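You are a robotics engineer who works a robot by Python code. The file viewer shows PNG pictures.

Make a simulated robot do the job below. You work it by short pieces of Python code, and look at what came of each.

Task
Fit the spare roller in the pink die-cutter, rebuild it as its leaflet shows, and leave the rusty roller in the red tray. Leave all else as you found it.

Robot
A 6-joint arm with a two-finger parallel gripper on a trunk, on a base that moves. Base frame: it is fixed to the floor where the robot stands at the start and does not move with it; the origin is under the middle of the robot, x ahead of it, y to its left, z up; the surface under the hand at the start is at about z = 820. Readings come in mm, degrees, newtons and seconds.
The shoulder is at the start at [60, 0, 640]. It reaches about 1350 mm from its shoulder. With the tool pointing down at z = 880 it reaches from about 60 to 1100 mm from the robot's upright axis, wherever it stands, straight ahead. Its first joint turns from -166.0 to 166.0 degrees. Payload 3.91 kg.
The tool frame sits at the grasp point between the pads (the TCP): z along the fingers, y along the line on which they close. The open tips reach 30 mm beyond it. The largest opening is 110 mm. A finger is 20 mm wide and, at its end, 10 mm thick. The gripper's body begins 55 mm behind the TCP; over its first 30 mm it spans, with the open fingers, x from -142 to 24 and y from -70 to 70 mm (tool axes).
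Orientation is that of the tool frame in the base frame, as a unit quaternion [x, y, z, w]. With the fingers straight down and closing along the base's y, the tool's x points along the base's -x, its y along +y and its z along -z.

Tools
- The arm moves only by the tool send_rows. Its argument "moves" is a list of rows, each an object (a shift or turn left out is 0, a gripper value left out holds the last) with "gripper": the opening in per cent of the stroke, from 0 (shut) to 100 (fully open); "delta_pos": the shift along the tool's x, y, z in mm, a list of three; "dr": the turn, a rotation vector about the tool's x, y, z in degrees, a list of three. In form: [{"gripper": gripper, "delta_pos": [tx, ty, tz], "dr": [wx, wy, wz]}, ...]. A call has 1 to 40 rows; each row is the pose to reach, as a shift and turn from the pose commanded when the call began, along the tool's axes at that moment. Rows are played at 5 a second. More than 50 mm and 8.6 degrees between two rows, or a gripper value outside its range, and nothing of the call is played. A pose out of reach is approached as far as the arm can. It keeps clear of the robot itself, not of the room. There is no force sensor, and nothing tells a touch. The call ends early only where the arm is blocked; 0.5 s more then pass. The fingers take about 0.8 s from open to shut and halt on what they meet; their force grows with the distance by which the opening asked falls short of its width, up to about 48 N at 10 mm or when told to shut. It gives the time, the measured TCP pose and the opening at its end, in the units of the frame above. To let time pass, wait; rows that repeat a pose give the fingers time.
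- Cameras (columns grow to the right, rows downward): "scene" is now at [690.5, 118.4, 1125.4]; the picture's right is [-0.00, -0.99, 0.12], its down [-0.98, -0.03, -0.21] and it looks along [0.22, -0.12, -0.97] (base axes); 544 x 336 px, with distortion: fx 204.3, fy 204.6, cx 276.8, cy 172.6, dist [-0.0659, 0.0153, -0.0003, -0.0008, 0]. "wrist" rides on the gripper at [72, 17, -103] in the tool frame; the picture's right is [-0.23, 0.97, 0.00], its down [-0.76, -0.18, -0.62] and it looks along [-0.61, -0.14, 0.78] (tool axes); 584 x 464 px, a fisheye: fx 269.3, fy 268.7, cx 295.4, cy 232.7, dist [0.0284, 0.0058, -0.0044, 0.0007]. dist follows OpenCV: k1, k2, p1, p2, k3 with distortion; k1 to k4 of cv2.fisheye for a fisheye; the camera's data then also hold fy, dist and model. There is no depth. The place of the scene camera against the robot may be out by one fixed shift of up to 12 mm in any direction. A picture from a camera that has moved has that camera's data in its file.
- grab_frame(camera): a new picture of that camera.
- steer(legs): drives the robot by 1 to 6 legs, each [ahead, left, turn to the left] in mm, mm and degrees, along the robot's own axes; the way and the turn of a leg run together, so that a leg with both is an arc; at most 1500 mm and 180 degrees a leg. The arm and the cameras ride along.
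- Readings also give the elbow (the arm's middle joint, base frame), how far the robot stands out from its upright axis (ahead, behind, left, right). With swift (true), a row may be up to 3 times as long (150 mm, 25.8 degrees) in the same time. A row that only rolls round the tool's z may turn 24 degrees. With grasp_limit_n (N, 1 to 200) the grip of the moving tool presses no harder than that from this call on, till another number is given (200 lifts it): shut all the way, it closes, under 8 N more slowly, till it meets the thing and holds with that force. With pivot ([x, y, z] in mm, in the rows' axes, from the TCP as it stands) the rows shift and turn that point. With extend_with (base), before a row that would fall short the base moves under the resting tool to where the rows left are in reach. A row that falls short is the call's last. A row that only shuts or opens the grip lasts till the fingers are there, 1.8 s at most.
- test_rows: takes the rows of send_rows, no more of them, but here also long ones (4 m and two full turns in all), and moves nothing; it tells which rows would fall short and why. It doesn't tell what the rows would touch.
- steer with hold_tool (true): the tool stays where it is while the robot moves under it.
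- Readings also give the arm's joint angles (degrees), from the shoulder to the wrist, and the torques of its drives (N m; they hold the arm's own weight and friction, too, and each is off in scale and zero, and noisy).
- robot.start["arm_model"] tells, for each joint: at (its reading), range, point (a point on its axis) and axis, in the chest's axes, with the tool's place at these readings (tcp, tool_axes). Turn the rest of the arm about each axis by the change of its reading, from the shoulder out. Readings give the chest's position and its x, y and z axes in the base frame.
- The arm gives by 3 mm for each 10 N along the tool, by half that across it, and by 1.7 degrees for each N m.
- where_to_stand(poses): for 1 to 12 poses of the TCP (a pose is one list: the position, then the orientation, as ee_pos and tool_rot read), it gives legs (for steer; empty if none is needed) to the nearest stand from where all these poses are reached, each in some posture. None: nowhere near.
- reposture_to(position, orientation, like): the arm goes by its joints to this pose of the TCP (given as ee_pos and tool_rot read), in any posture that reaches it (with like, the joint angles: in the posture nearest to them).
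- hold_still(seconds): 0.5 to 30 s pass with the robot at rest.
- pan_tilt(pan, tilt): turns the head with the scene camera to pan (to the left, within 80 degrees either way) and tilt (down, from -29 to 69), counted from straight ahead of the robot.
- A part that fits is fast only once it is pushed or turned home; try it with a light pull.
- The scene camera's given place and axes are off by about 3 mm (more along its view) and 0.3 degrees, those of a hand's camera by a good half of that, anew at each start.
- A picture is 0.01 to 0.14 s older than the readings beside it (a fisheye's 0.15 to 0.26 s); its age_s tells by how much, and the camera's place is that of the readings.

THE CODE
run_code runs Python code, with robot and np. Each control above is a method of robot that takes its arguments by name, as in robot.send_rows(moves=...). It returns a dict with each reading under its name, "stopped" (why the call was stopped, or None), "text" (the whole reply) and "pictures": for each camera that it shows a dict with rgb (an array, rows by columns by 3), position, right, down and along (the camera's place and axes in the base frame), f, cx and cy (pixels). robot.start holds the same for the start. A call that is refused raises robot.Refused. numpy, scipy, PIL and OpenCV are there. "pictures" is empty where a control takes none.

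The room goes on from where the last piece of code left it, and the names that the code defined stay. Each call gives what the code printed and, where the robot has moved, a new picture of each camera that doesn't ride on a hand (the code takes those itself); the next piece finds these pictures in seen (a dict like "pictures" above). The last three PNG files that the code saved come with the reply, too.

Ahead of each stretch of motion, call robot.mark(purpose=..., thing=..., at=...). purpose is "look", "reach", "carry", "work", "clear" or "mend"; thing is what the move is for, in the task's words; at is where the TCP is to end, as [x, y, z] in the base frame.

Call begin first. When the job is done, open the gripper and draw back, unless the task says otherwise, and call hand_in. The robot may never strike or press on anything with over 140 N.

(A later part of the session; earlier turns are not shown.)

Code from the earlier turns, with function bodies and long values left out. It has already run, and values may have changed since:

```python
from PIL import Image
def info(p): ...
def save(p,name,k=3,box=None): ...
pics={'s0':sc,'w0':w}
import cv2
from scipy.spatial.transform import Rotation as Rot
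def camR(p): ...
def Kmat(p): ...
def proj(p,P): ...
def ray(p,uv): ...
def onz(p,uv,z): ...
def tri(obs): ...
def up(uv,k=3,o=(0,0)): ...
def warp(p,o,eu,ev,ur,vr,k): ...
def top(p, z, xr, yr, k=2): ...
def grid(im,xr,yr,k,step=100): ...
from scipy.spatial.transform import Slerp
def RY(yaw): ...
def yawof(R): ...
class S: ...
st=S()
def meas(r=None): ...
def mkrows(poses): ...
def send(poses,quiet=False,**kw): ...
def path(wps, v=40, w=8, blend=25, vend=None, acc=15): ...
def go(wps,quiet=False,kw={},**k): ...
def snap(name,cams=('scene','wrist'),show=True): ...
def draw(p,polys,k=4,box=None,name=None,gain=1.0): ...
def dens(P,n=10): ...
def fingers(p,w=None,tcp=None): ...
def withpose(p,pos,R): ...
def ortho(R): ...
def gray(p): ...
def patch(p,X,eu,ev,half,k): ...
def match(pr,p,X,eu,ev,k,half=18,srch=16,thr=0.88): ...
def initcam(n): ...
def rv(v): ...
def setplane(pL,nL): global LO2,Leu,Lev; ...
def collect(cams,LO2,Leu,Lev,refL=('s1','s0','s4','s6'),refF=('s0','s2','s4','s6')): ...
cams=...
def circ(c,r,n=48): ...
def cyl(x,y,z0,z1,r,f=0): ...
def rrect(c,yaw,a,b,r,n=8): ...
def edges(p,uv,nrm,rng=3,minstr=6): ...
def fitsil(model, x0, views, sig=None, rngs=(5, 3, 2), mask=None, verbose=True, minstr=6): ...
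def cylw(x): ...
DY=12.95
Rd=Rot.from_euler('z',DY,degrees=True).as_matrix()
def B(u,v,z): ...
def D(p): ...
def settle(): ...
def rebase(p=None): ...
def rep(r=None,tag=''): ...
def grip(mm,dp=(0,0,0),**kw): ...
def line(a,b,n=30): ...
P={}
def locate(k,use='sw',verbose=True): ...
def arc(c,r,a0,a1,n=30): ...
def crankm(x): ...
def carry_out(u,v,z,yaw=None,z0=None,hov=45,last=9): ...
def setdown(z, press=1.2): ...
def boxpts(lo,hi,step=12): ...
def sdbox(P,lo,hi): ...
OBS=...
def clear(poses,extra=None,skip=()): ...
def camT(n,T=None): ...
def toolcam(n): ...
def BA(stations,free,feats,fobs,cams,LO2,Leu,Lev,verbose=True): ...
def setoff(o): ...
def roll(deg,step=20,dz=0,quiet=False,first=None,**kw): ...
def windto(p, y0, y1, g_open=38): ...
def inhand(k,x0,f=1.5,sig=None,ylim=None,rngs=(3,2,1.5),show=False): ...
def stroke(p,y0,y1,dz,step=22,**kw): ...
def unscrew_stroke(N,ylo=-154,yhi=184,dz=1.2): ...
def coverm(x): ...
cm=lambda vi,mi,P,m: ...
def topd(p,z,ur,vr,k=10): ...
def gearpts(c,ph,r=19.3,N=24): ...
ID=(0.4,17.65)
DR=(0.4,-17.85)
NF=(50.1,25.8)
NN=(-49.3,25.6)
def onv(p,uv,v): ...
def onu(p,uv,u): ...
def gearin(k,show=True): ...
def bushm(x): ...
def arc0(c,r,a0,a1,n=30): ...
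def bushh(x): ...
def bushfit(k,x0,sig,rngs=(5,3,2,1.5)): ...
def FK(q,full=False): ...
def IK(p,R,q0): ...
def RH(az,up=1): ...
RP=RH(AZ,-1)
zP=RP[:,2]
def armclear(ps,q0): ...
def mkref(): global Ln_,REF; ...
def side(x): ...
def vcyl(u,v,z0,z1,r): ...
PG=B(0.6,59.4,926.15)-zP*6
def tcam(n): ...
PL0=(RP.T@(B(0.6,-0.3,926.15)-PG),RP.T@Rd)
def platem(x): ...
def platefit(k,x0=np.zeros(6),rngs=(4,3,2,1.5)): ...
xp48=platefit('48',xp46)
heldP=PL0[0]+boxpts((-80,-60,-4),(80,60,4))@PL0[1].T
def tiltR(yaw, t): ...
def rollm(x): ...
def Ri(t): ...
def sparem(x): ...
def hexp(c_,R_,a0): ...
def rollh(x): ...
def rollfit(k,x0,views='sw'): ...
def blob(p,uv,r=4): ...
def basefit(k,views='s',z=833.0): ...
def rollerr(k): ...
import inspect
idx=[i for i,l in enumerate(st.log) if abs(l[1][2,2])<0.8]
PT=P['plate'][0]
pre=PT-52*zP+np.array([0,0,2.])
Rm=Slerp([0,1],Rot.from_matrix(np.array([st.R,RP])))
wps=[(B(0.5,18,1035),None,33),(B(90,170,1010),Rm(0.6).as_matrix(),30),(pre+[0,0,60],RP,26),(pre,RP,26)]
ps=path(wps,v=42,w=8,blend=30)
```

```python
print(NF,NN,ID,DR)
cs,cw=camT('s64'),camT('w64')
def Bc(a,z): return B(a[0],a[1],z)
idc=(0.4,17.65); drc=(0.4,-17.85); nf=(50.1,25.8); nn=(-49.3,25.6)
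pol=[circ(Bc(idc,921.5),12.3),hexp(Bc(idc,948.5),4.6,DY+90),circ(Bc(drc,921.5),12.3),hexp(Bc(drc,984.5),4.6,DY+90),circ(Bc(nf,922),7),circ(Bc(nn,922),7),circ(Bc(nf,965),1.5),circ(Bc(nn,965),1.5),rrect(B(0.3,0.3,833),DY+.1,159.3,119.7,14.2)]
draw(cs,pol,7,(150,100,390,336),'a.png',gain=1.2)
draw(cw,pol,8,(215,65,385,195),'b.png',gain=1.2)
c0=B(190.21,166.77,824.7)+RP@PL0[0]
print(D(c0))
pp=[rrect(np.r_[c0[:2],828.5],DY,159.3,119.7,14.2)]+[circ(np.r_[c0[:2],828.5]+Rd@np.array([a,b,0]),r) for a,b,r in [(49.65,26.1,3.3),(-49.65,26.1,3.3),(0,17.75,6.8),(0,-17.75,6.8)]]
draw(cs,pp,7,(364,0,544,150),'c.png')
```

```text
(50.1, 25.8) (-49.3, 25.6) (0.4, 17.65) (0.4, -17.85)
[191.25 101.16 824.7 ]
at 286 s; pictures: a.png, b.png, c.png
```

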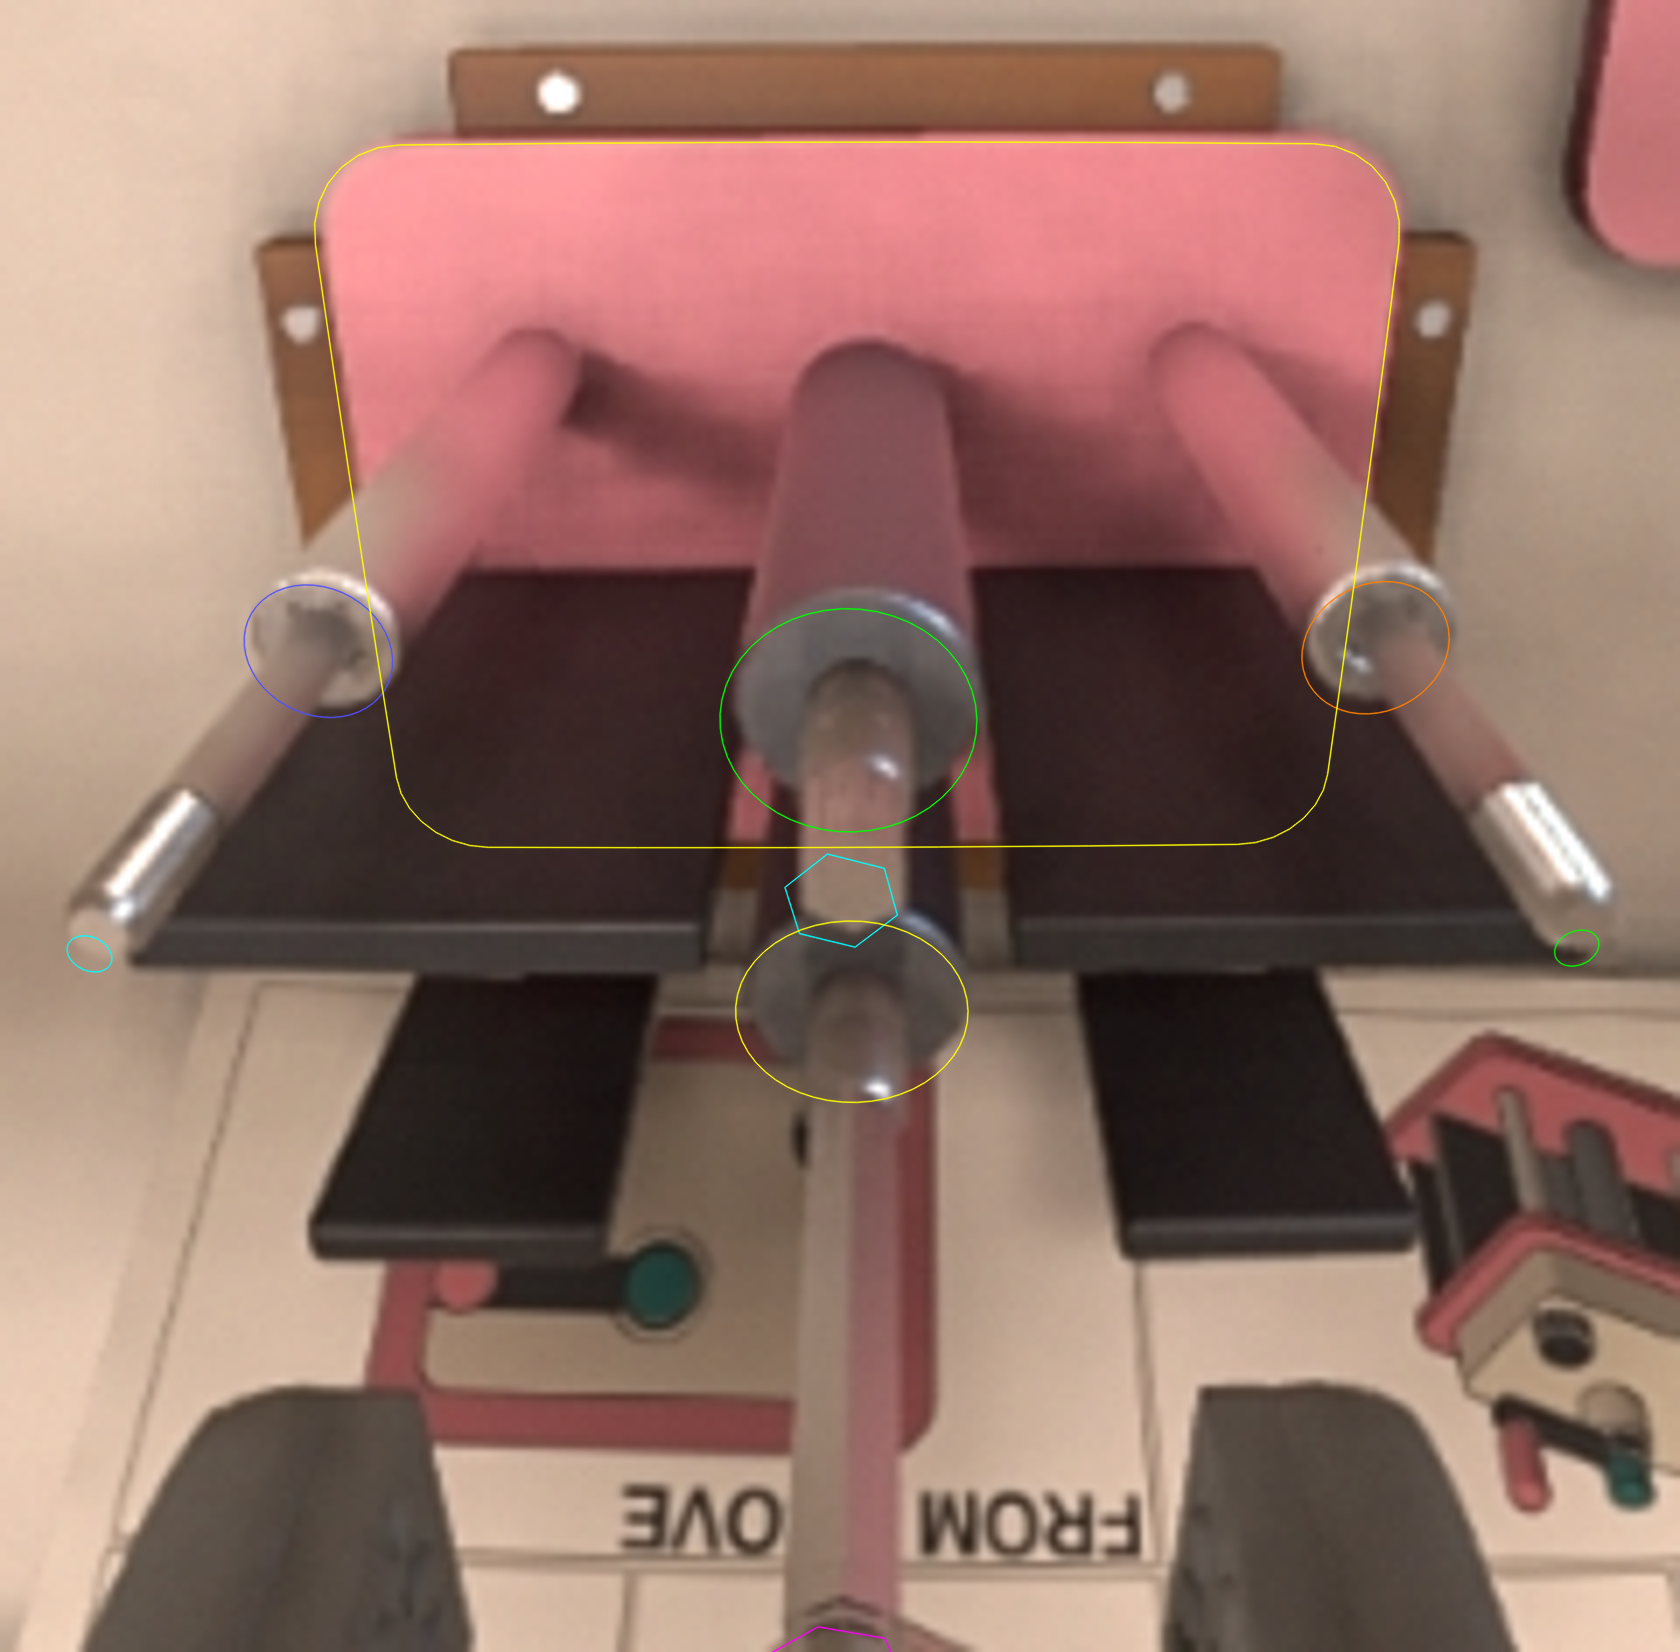

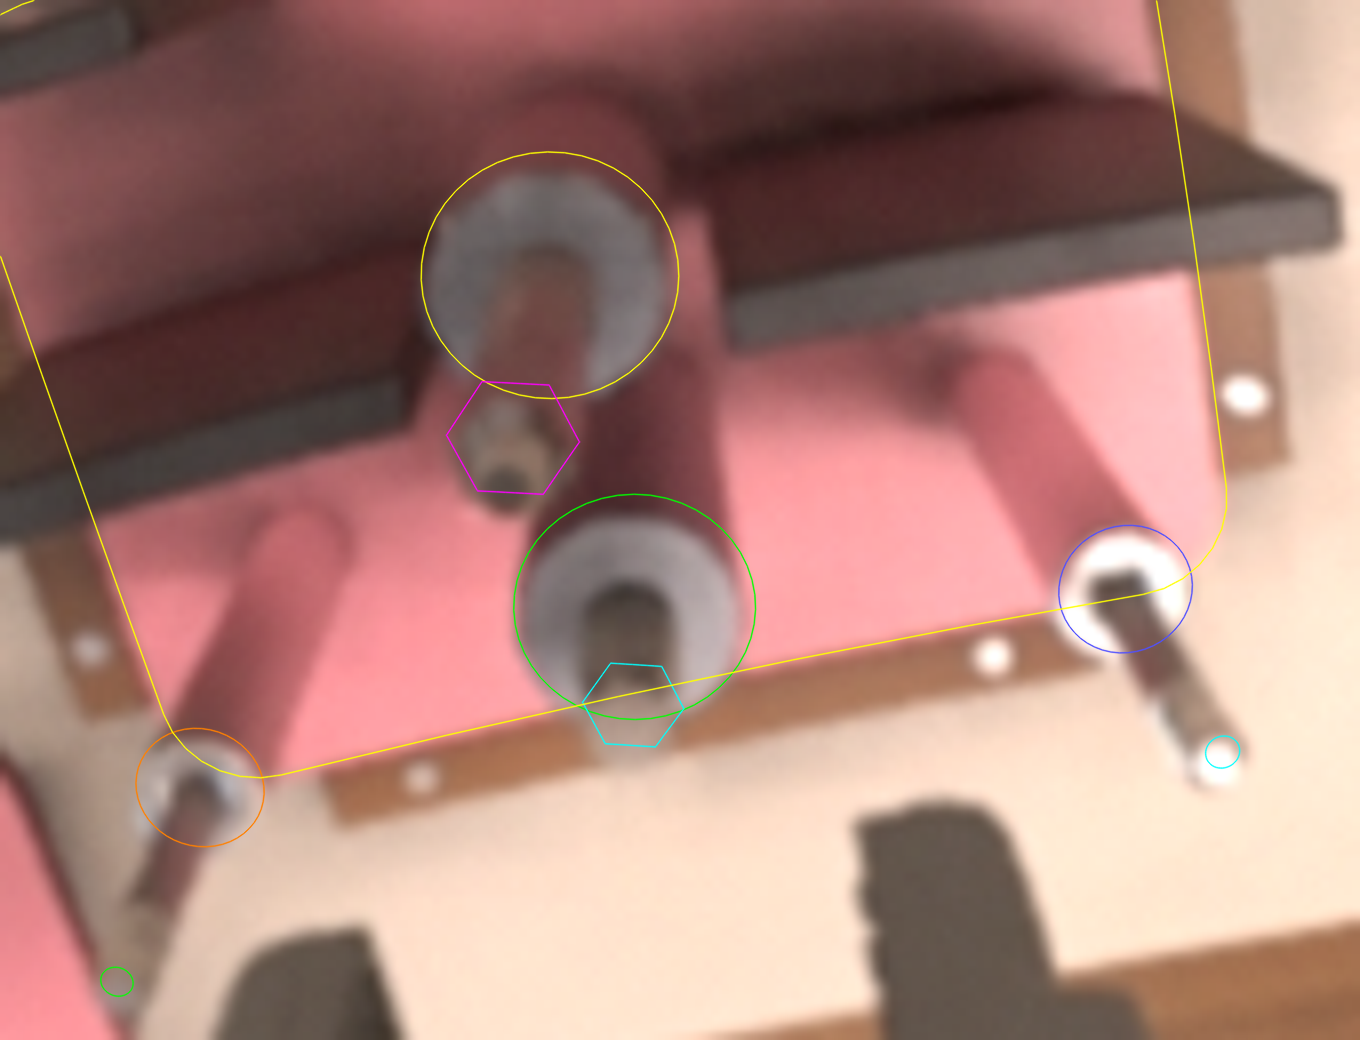

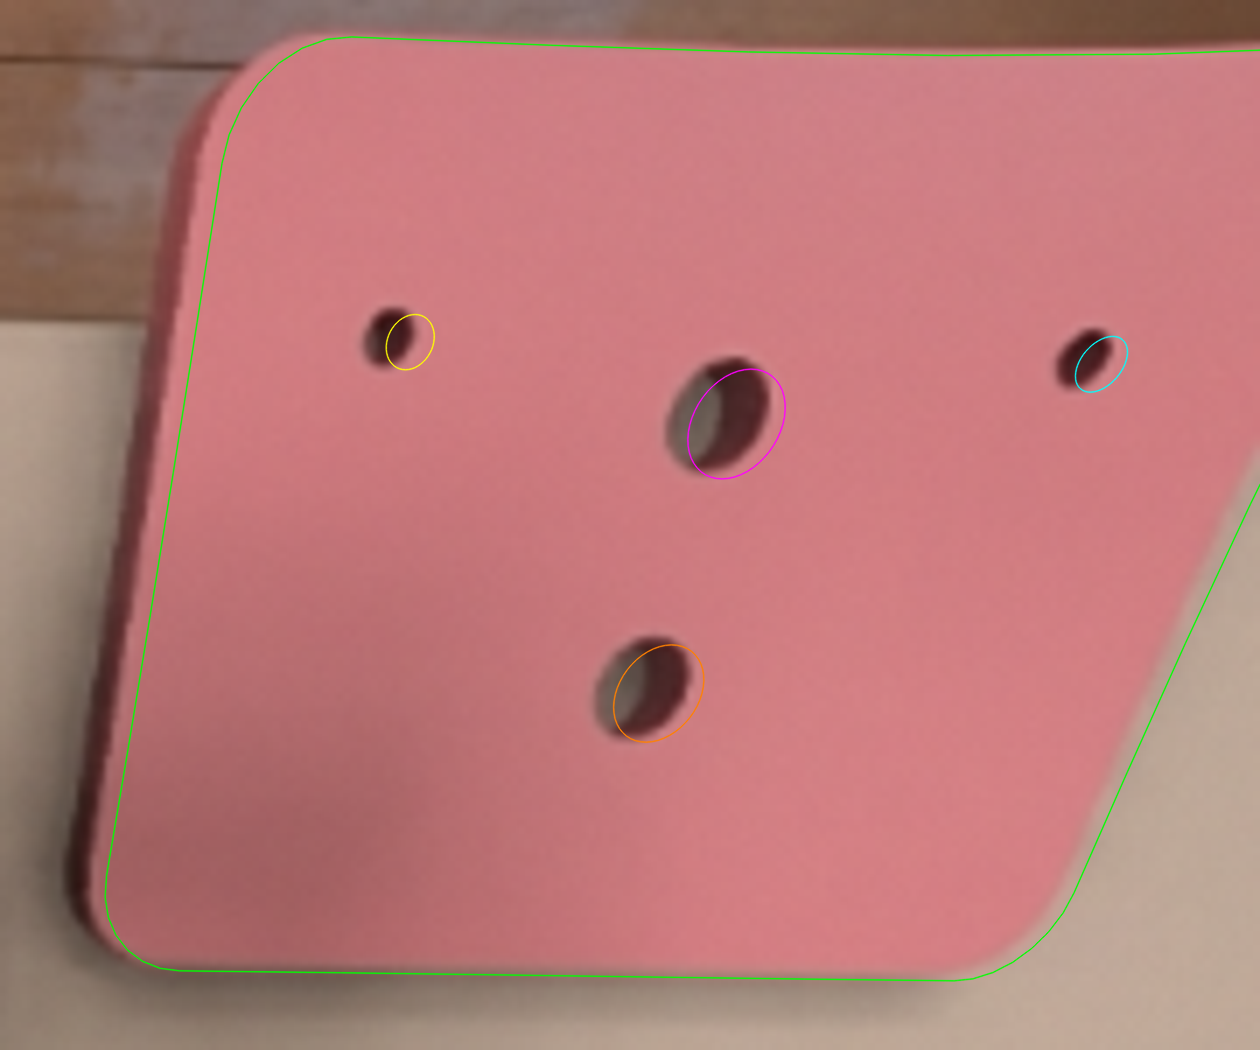

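```python
robot.mark(purpose='reach',thing='top plate',at=list(PT))
pre=PT-52*zP+np.array([0,0,1.])
wps=[(B(90,170,1000),Rm(0.6).as_matrix(),30),(pre-12*zP+[0,0,50],RP,26),(pre,RP,26),(PT-12*zP+[0,0,0.5],RP,26)]
ps=path(wps,v=42,w=8,blend=22,vend=8)
print(len(ps)); print(clear(ps[:-3],skip=())); print(armclear(ps,st.r['joint angles']))
send(ps)
settle(); rep(); snap('65')
```

```text
20
[(('fing', 'plate'), 26), (('fing', 'shaft'), 28), (('fing', 'rodF'), 35), (('fing', 'rodN'), 42), (('fing', 'spare'), 43), (('fing', 'table'), 57)]
({}, array([-39.,  11.,   0.,  70., -84.,  71., -86.]), array([-15.,  44.,   0.,  84.,  -2., 105.,  28.]))
 t 291.6 uvz [186.  179.2 825.8] err [-2.1  0.6  0.6] pure [-3.8  0.1  2.6] yaw 23.1 rerr [0.06 0.1  0.15] open 26.7 q [-36.5, 42.9, 0.0, 74.4, -83.6, 101.8, 28.3] tq [-1.42, -60.2, -0.61, -19.27, -1.34, 0.74, 0.12] 
 t 292.1 uvz [186.  179.2 825.8] err [-2.1  0.6  0.6] pure [-3.8  0.1  2.6] yaw 23.1 rerr [0.06 0.1  0.15] open 26.7 q [-36.5, 42.9, 0.0, 74.4, -83.6, 101.8, 28.3] tq [-1.3, -60.13, -0.07, -19.23, -1.36, 0.68, 0.19]
at 292 s; pictures: scene, s.png, w.png
```

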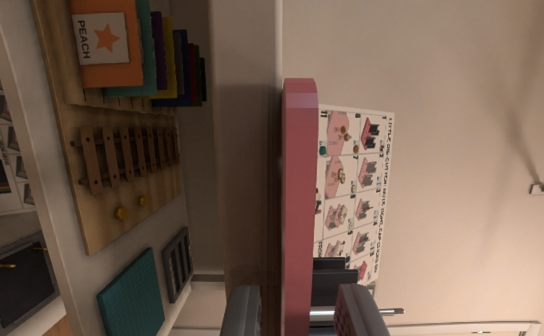

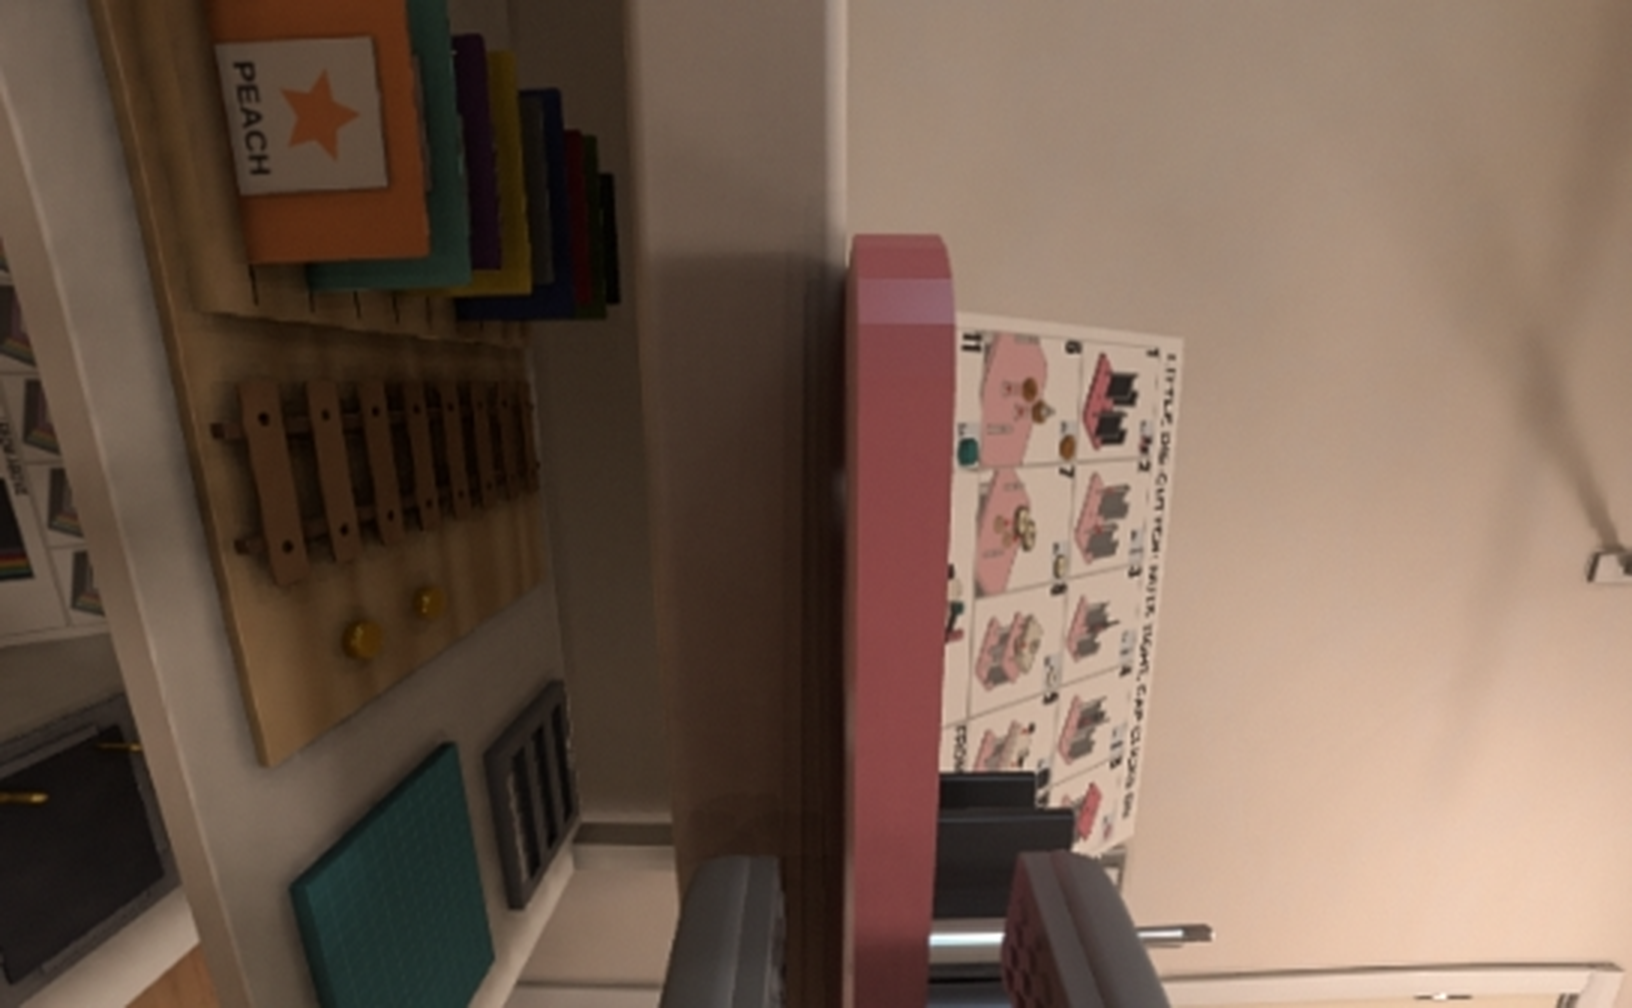

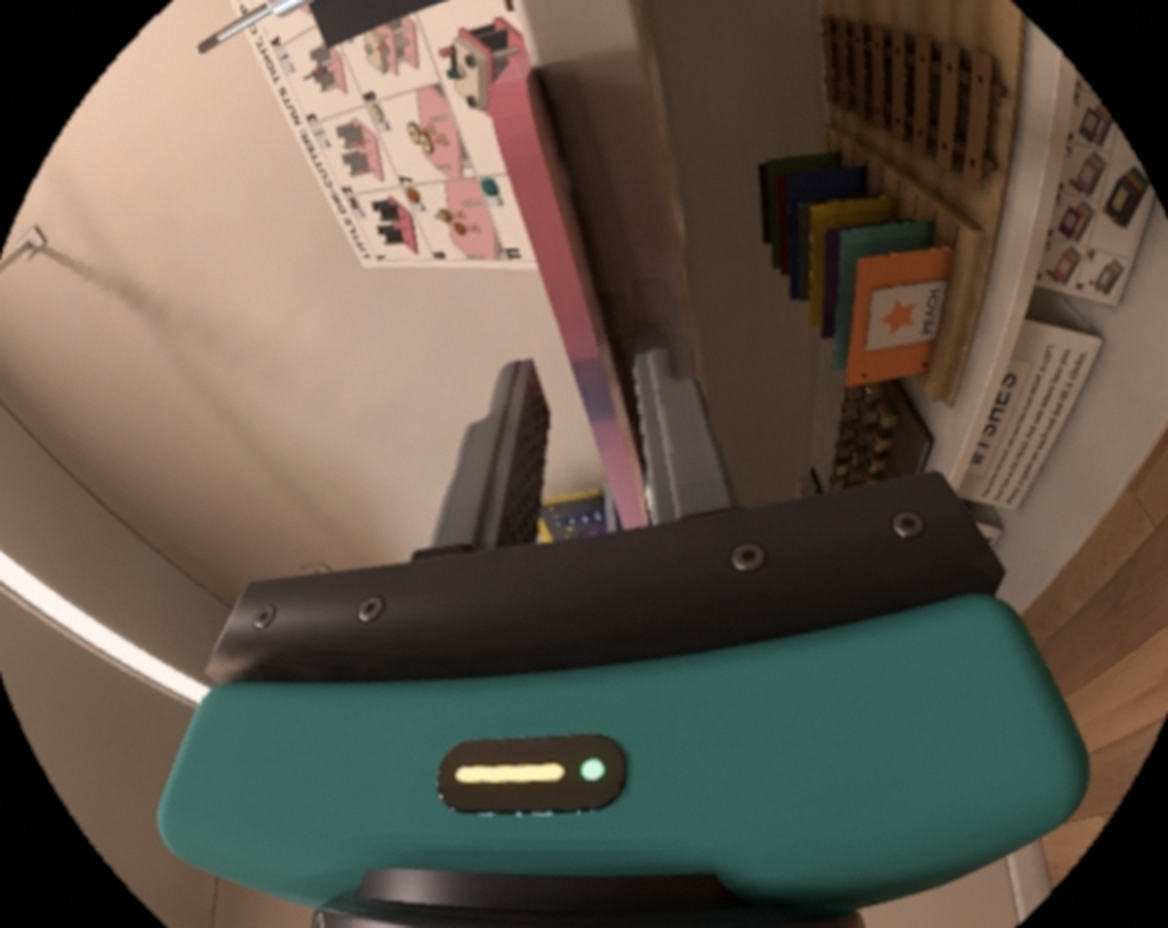

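```python
x0=np.r_[PL0[1].T@np.array([0,1.,12.5]),0,0,0]; print(x0)
xp65=platefit('65',x0)
```

```text
[  2.17060222 -12.31009691  -1.           0.           0.           0.        ]
[  2.47 -15.46  -0.13  -1.25  -0.1    0.7 ] [(197, 0.26), (67, 0.14), (6, 0.51), 0, (126, 0.2), (44, 0.32), 0, (6, 0.67)]
at 292 s; pictures: a.png
```

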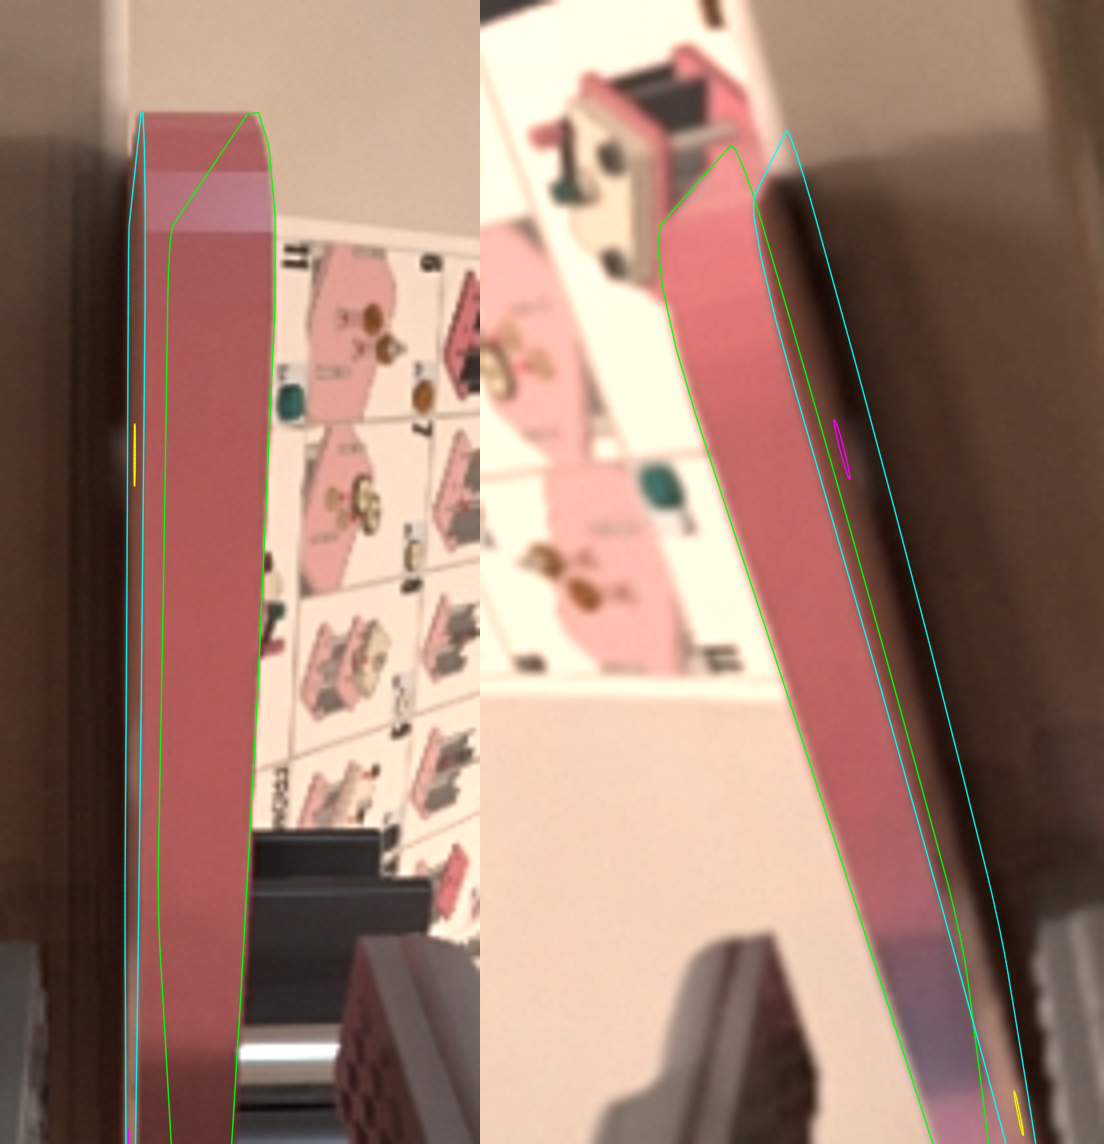

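```python
def platefit2(k,x0,sig=[3,3,2,.2,.2,2],rngs=(4,3,2,1.5),holes=False):
    tv=[tcam('s'+k),tcam('w'+k)]
    def mk(vi,mi,P,m):
        if mi>=2 and (not holes or mi==(3 if vi==0 else 2)): return np.zeros(len(P),bool)
        return (m[:,1]<278) if vi==0 else (m[:,1]<165)
    x=fitsil(platem,x0,tv,sig=sig,rngs=rngs,mask=mk,minstr=3)
    t=PL0[0]+PL0[1]@x[:3]; Rr=PL0[1]@rv(x[3:6]); o=rrect((0,0,0),0,159.3,119.7,14.2,n=5)
    pol=[t+(o+[0,0,4.05])@Rr.T,t+(o-[0,0,4.05])@Rr.T]+[m[0] for m in platem(x)[2:]]
    a=draw(tv[0],pol,4,(250,50,370,336),gain=1.3); b=draw(tv[1],pol,5.2,(210,0,330,220),gain=1.3); Image.fromarray(np.hstack([a,b])).save('a.png')
    return x
x=platefit2('65',[2.5,-14,-1.3,0,0,0],sig=[3,3,2,.1,.1,1])
print(locate('65'))
```

```text
[  2.16 -15.14  -1.27  -0.2   -0.16   0.34] [(122, 0.2), (69, 0.14), 0, 0, (117, 0.21), (43, 0.3), 0, 0]
locate 65 [185.51 179.7  826.06] d [-0.49  0.47  0.26] [-0.03 -0.04 -0.11] {'s': (26, 0.15), 'w': (46, 0.21)}
(array([903.51652233, 374.84966104, 826.06234983]), array([[-0.92062146, -0.00090763,  0.39045525],
       [-0.39045579,  0.00051527, -0.92062153],
       [ 0.00063439, -0.99999946, -0.00082876]]))
at 292 s; pictures: a.png
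```

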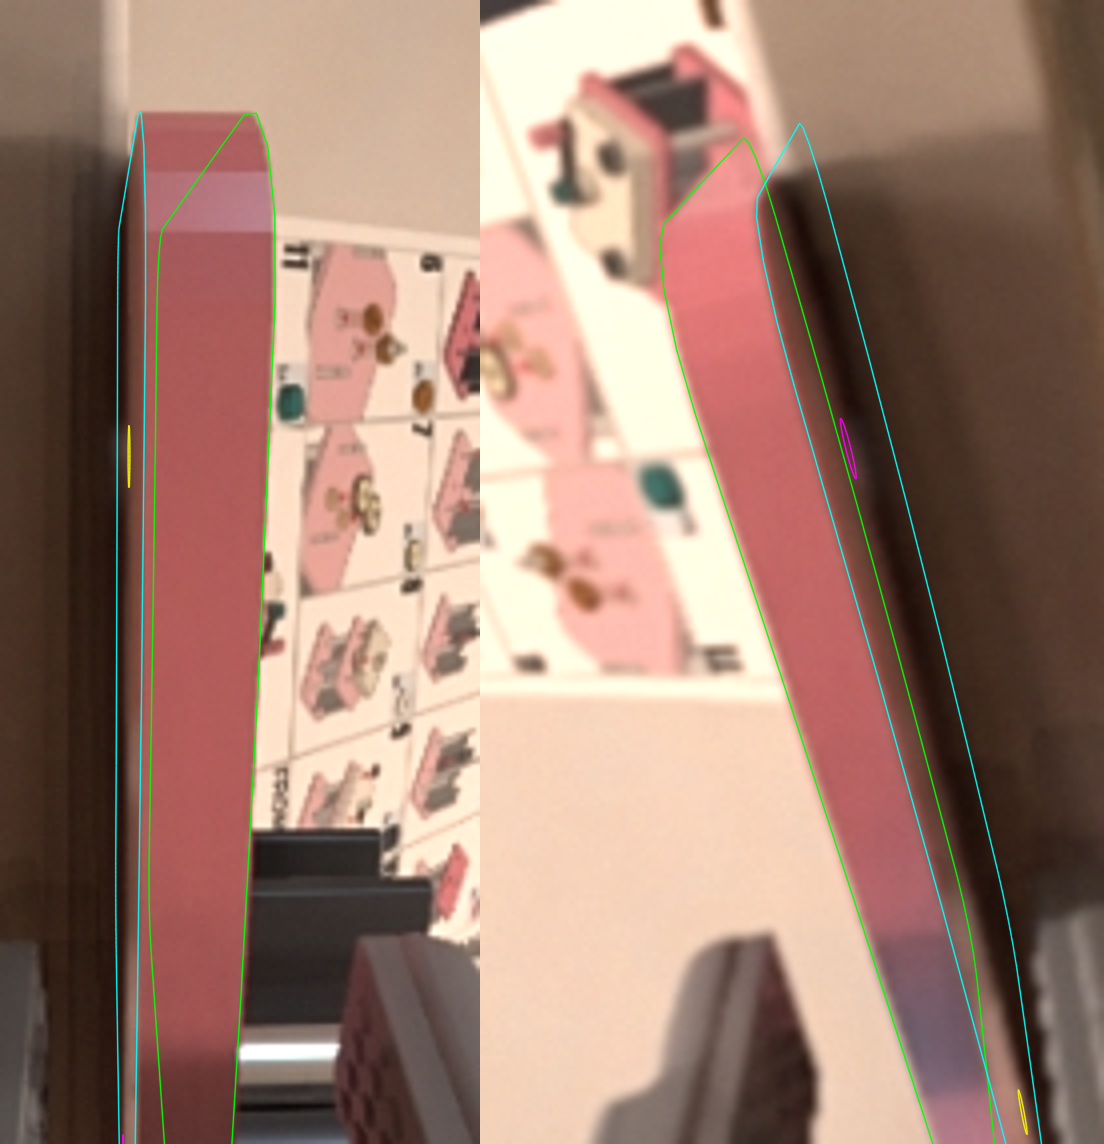

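```python
rebase()
go([(st.p+Rd@np.array([2.8,-14.2,-0.9]),None,None)],v=8,acc=8)
send([(st.p,st.R,0)],grasp_limit_n=200)
OBS.pop('plate')
tgt=B(0.3,65.2,1003)
wps=[(st.p+[0,0,60],None,None),(B(150,140,1012),None,None),(B(25,72,1014),None,None),(tgt,None,None)]
ps=path(wps,v=36,w=8,blend=35,vend=8,acc=10)
print(len(ps)); print(clear(ps[2:],extra=heldP)); print(clear(ps[2:-3],extra=heldP)); print(armclear(ps,st.r['joint angles']))
robot.mark(purpose='carry',thing='top plate',at=list(B(0.3,65.2,926)))
send(ps); settle(); rep(); snap('66')
```

```text
t 293.0 uvz [189.9 166.7 824.6] err [ 1.1  1.7 -0.3] pure [-2.7  1.9  2.3] yaw 23.1 rerr [0.06 0.1  0.15] open 26.7 q [-35.6, 42.7, 0.0, 75.0, -84.0, 101.0, 28.6] tq [-0.9, -60.66, -0.15, -19.69, -1.41, 0.76, 0.15] 
 t 293.5 uvz [189.9 166.6 824.9] err [1.1 1.6 0. ] pure [-2.8  1.8  2.6] yaw 23.0 rerr [-0.03  0.16  0.05] open 7.5 q [-35.6, 42.7, 0.0, 75.0, -84.0, 101.1, 28.5] tq [-1.43, -59.97, -0.34, -19.85, -1.58, 0.91, 0.06] 
14
[(('held', 'shaft'), 5), (('held', 'rodF'), 30), (('held', 'rodN'), 34), (('held', 'tubeF'), 39), (('held', 'guides'), 40), (('fing', 'rodF'), 41)]
[(('held', 'shaft'), 15), (('held', 'rodF'), 30), (('held', 'tubeF'), 39), (('held', 'guides'), 40), (('fing', 'rodF'), 44), (('held', 'rodN'), 45)]
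({}, array([-36.,  17.,   0.,  72., -87., 100.,  17.]), array([-34.,  43.,   0.,  98., -84., 102.,  28.]))
 t 296.7 uvz [   1.5   66.4 1001. ] err [ 1.2  1.2 -2. ] pure [-2.6  1.3  0.6] yaw 23.1 rerr [-0.02  0.08  0.13] open 7.5 q [-34.0, 16.7, 0.0, 98.3, -85.3, 99.9, 25.6] tq [-1.85, -39.15, -0.34, -21.22, -1.79, 0.85, 0.14] 
 t 297.2 uvz [   1.8   66.6 1001.2] err [ 1.5  1.3 -1.8] pure [-2.4  1.5  0.8] yaw 23.0 rerr [0.   0.   0.05] open 7.5 q [-34.1, 16.7, 0.0, 98.2, -85.3, 100.0, 25.6] tq [-1.89, -40.39, 0.04, -21.15, -1.98, 0.81, 0.07]
at 297 s; pictures: scene, s.png, w.png
```

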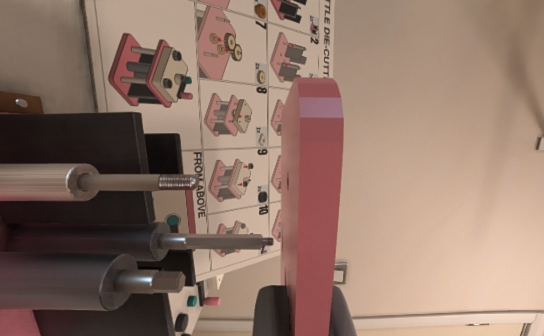

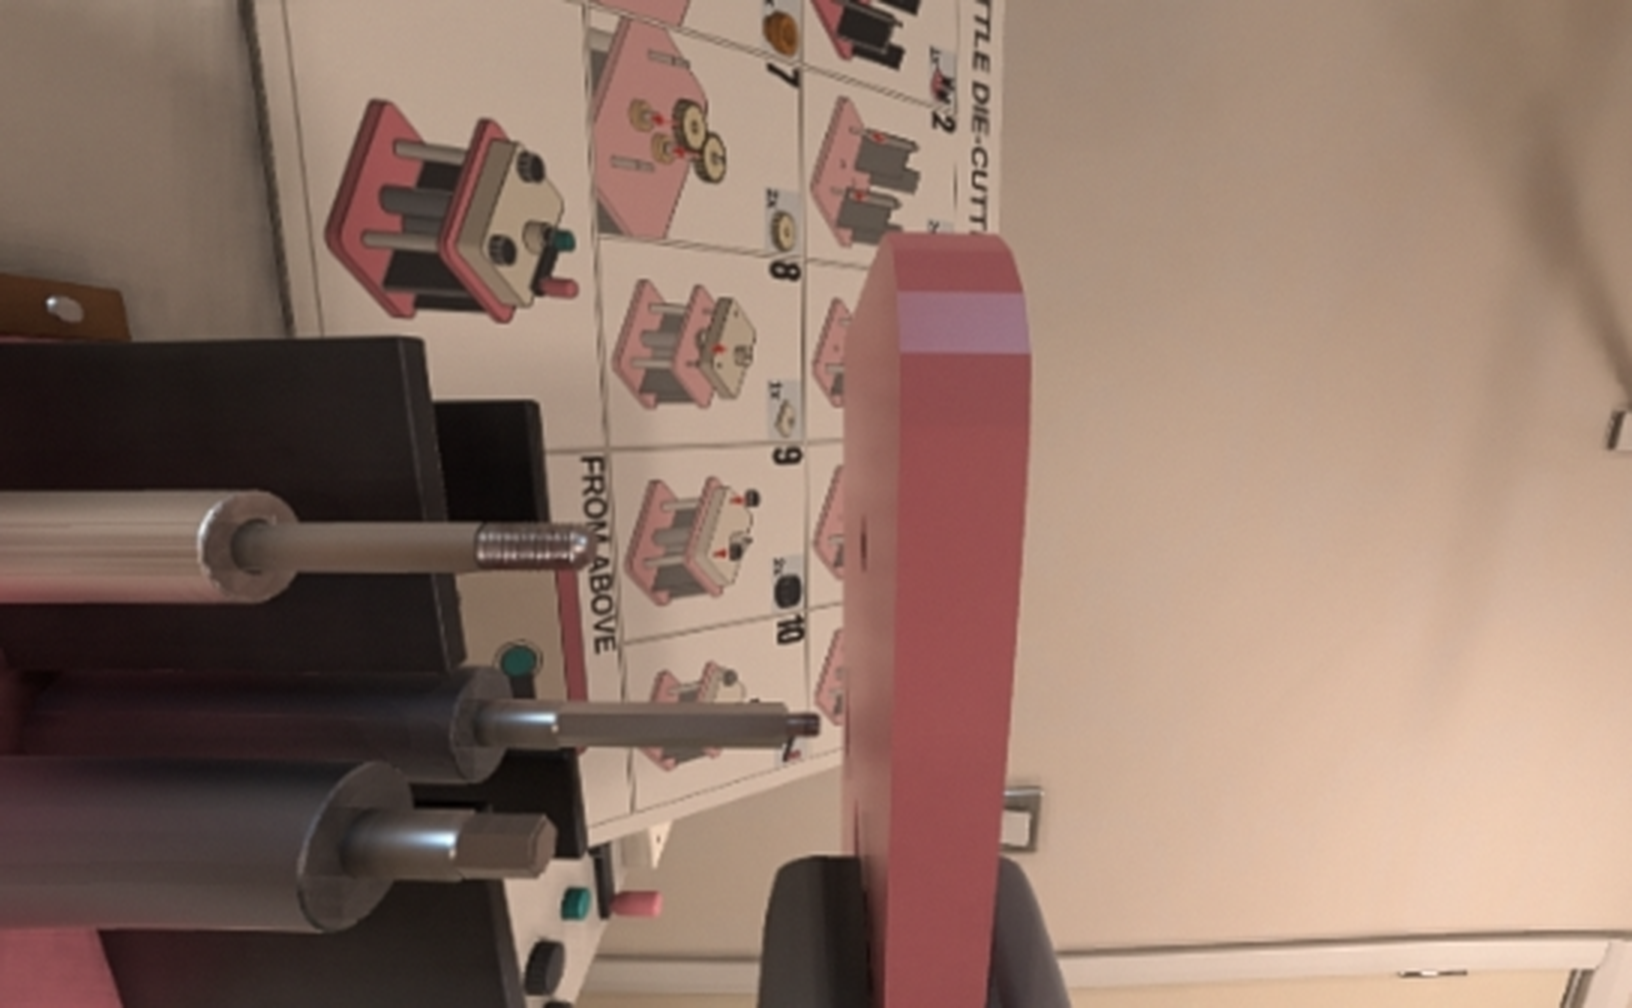

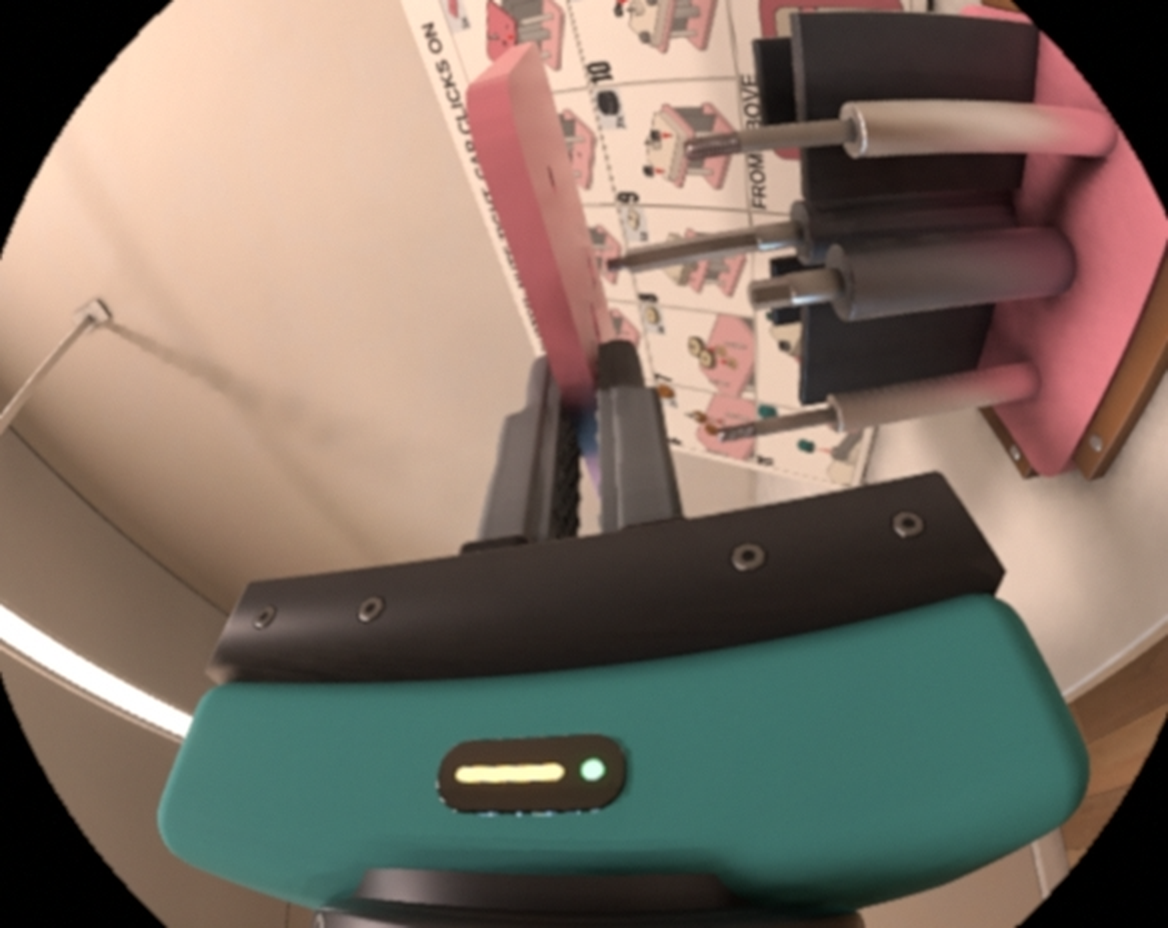

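```python
for k in ['44','45','46','47','48','49']:
    if 's'+k in pics: print(k,D(pics['s'+k]['tcp'][0]),pics['s'+k]['open'])
print(xp48)
T66=locate('66')
xp66=platefit2('66',[-1,0,0,0,0,0],sig=[3,3,2,1,1,1],holes=True)
def vcyl(c,z0,z1,r):
    return np.vstack([circ(B(c[0],c[1],z0),r),circ(B(c[0],c[1],z1),r)])
pol=[]
def sideo(cam,c,z0,z1,r):
    P=vcyl(c,z0,z1,r); idx=cv2.convexHull(proj(cam,P).astype(np.float32),returnPoints=False).ravel(); return dens(P[np.r_[idx,idx[0]]],3)
for cam,nm,box,k in [(cams['s66'],'b.png',(40,140,320,330),6),(cams['w66'],'c.png',(260,40,460,240),7)]:
    pol=[sideo(cam,NF,922,964,2.5),sideo(cam,NN,922,964,2.5),sideo(cam,ID,921,938,5),sideo(cam,DR,921,938,5),sideo(cam,DR,985,992,2.5),sideo(cam,ID,938,948.5,4.3)]
    draw(cam,pol,k,box,nm,gain=1.3)
```

```text
44 [-10.03 121.49 927.9 ] 31.9
45 [  1.09  64.55 925.9 ] 27.1
46 [  1.29  64.5  926.4 ] 7.3
47 [  0.79  65.03 937.4 ] 7.3
48 [  -0.89   65.72 1015.2 ] 7.3
49 [188.67 167.22 834.8 ] 7.3
[-1.03004817  0.40943119  0.16241177  0.00065558 -0.14611378  0.16475057]
locate 66 [   1.15   66.09 1001.66] d [-0.6  -0.46  0.46] [-0.05  0.04 -0.01] {'s': (118, 0.15), 'w': (62, 0.25)}
[-1.49  0.02  0.07  0.09 -0.25 -0.2 ] [(198, 0.18), (59, 0.18), (11, 0.4), 0, (127, 0.26), (41, 0.12), 0, (7, 0.57)]
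at 297 s; pictures: a.png, b.png, c.png
```

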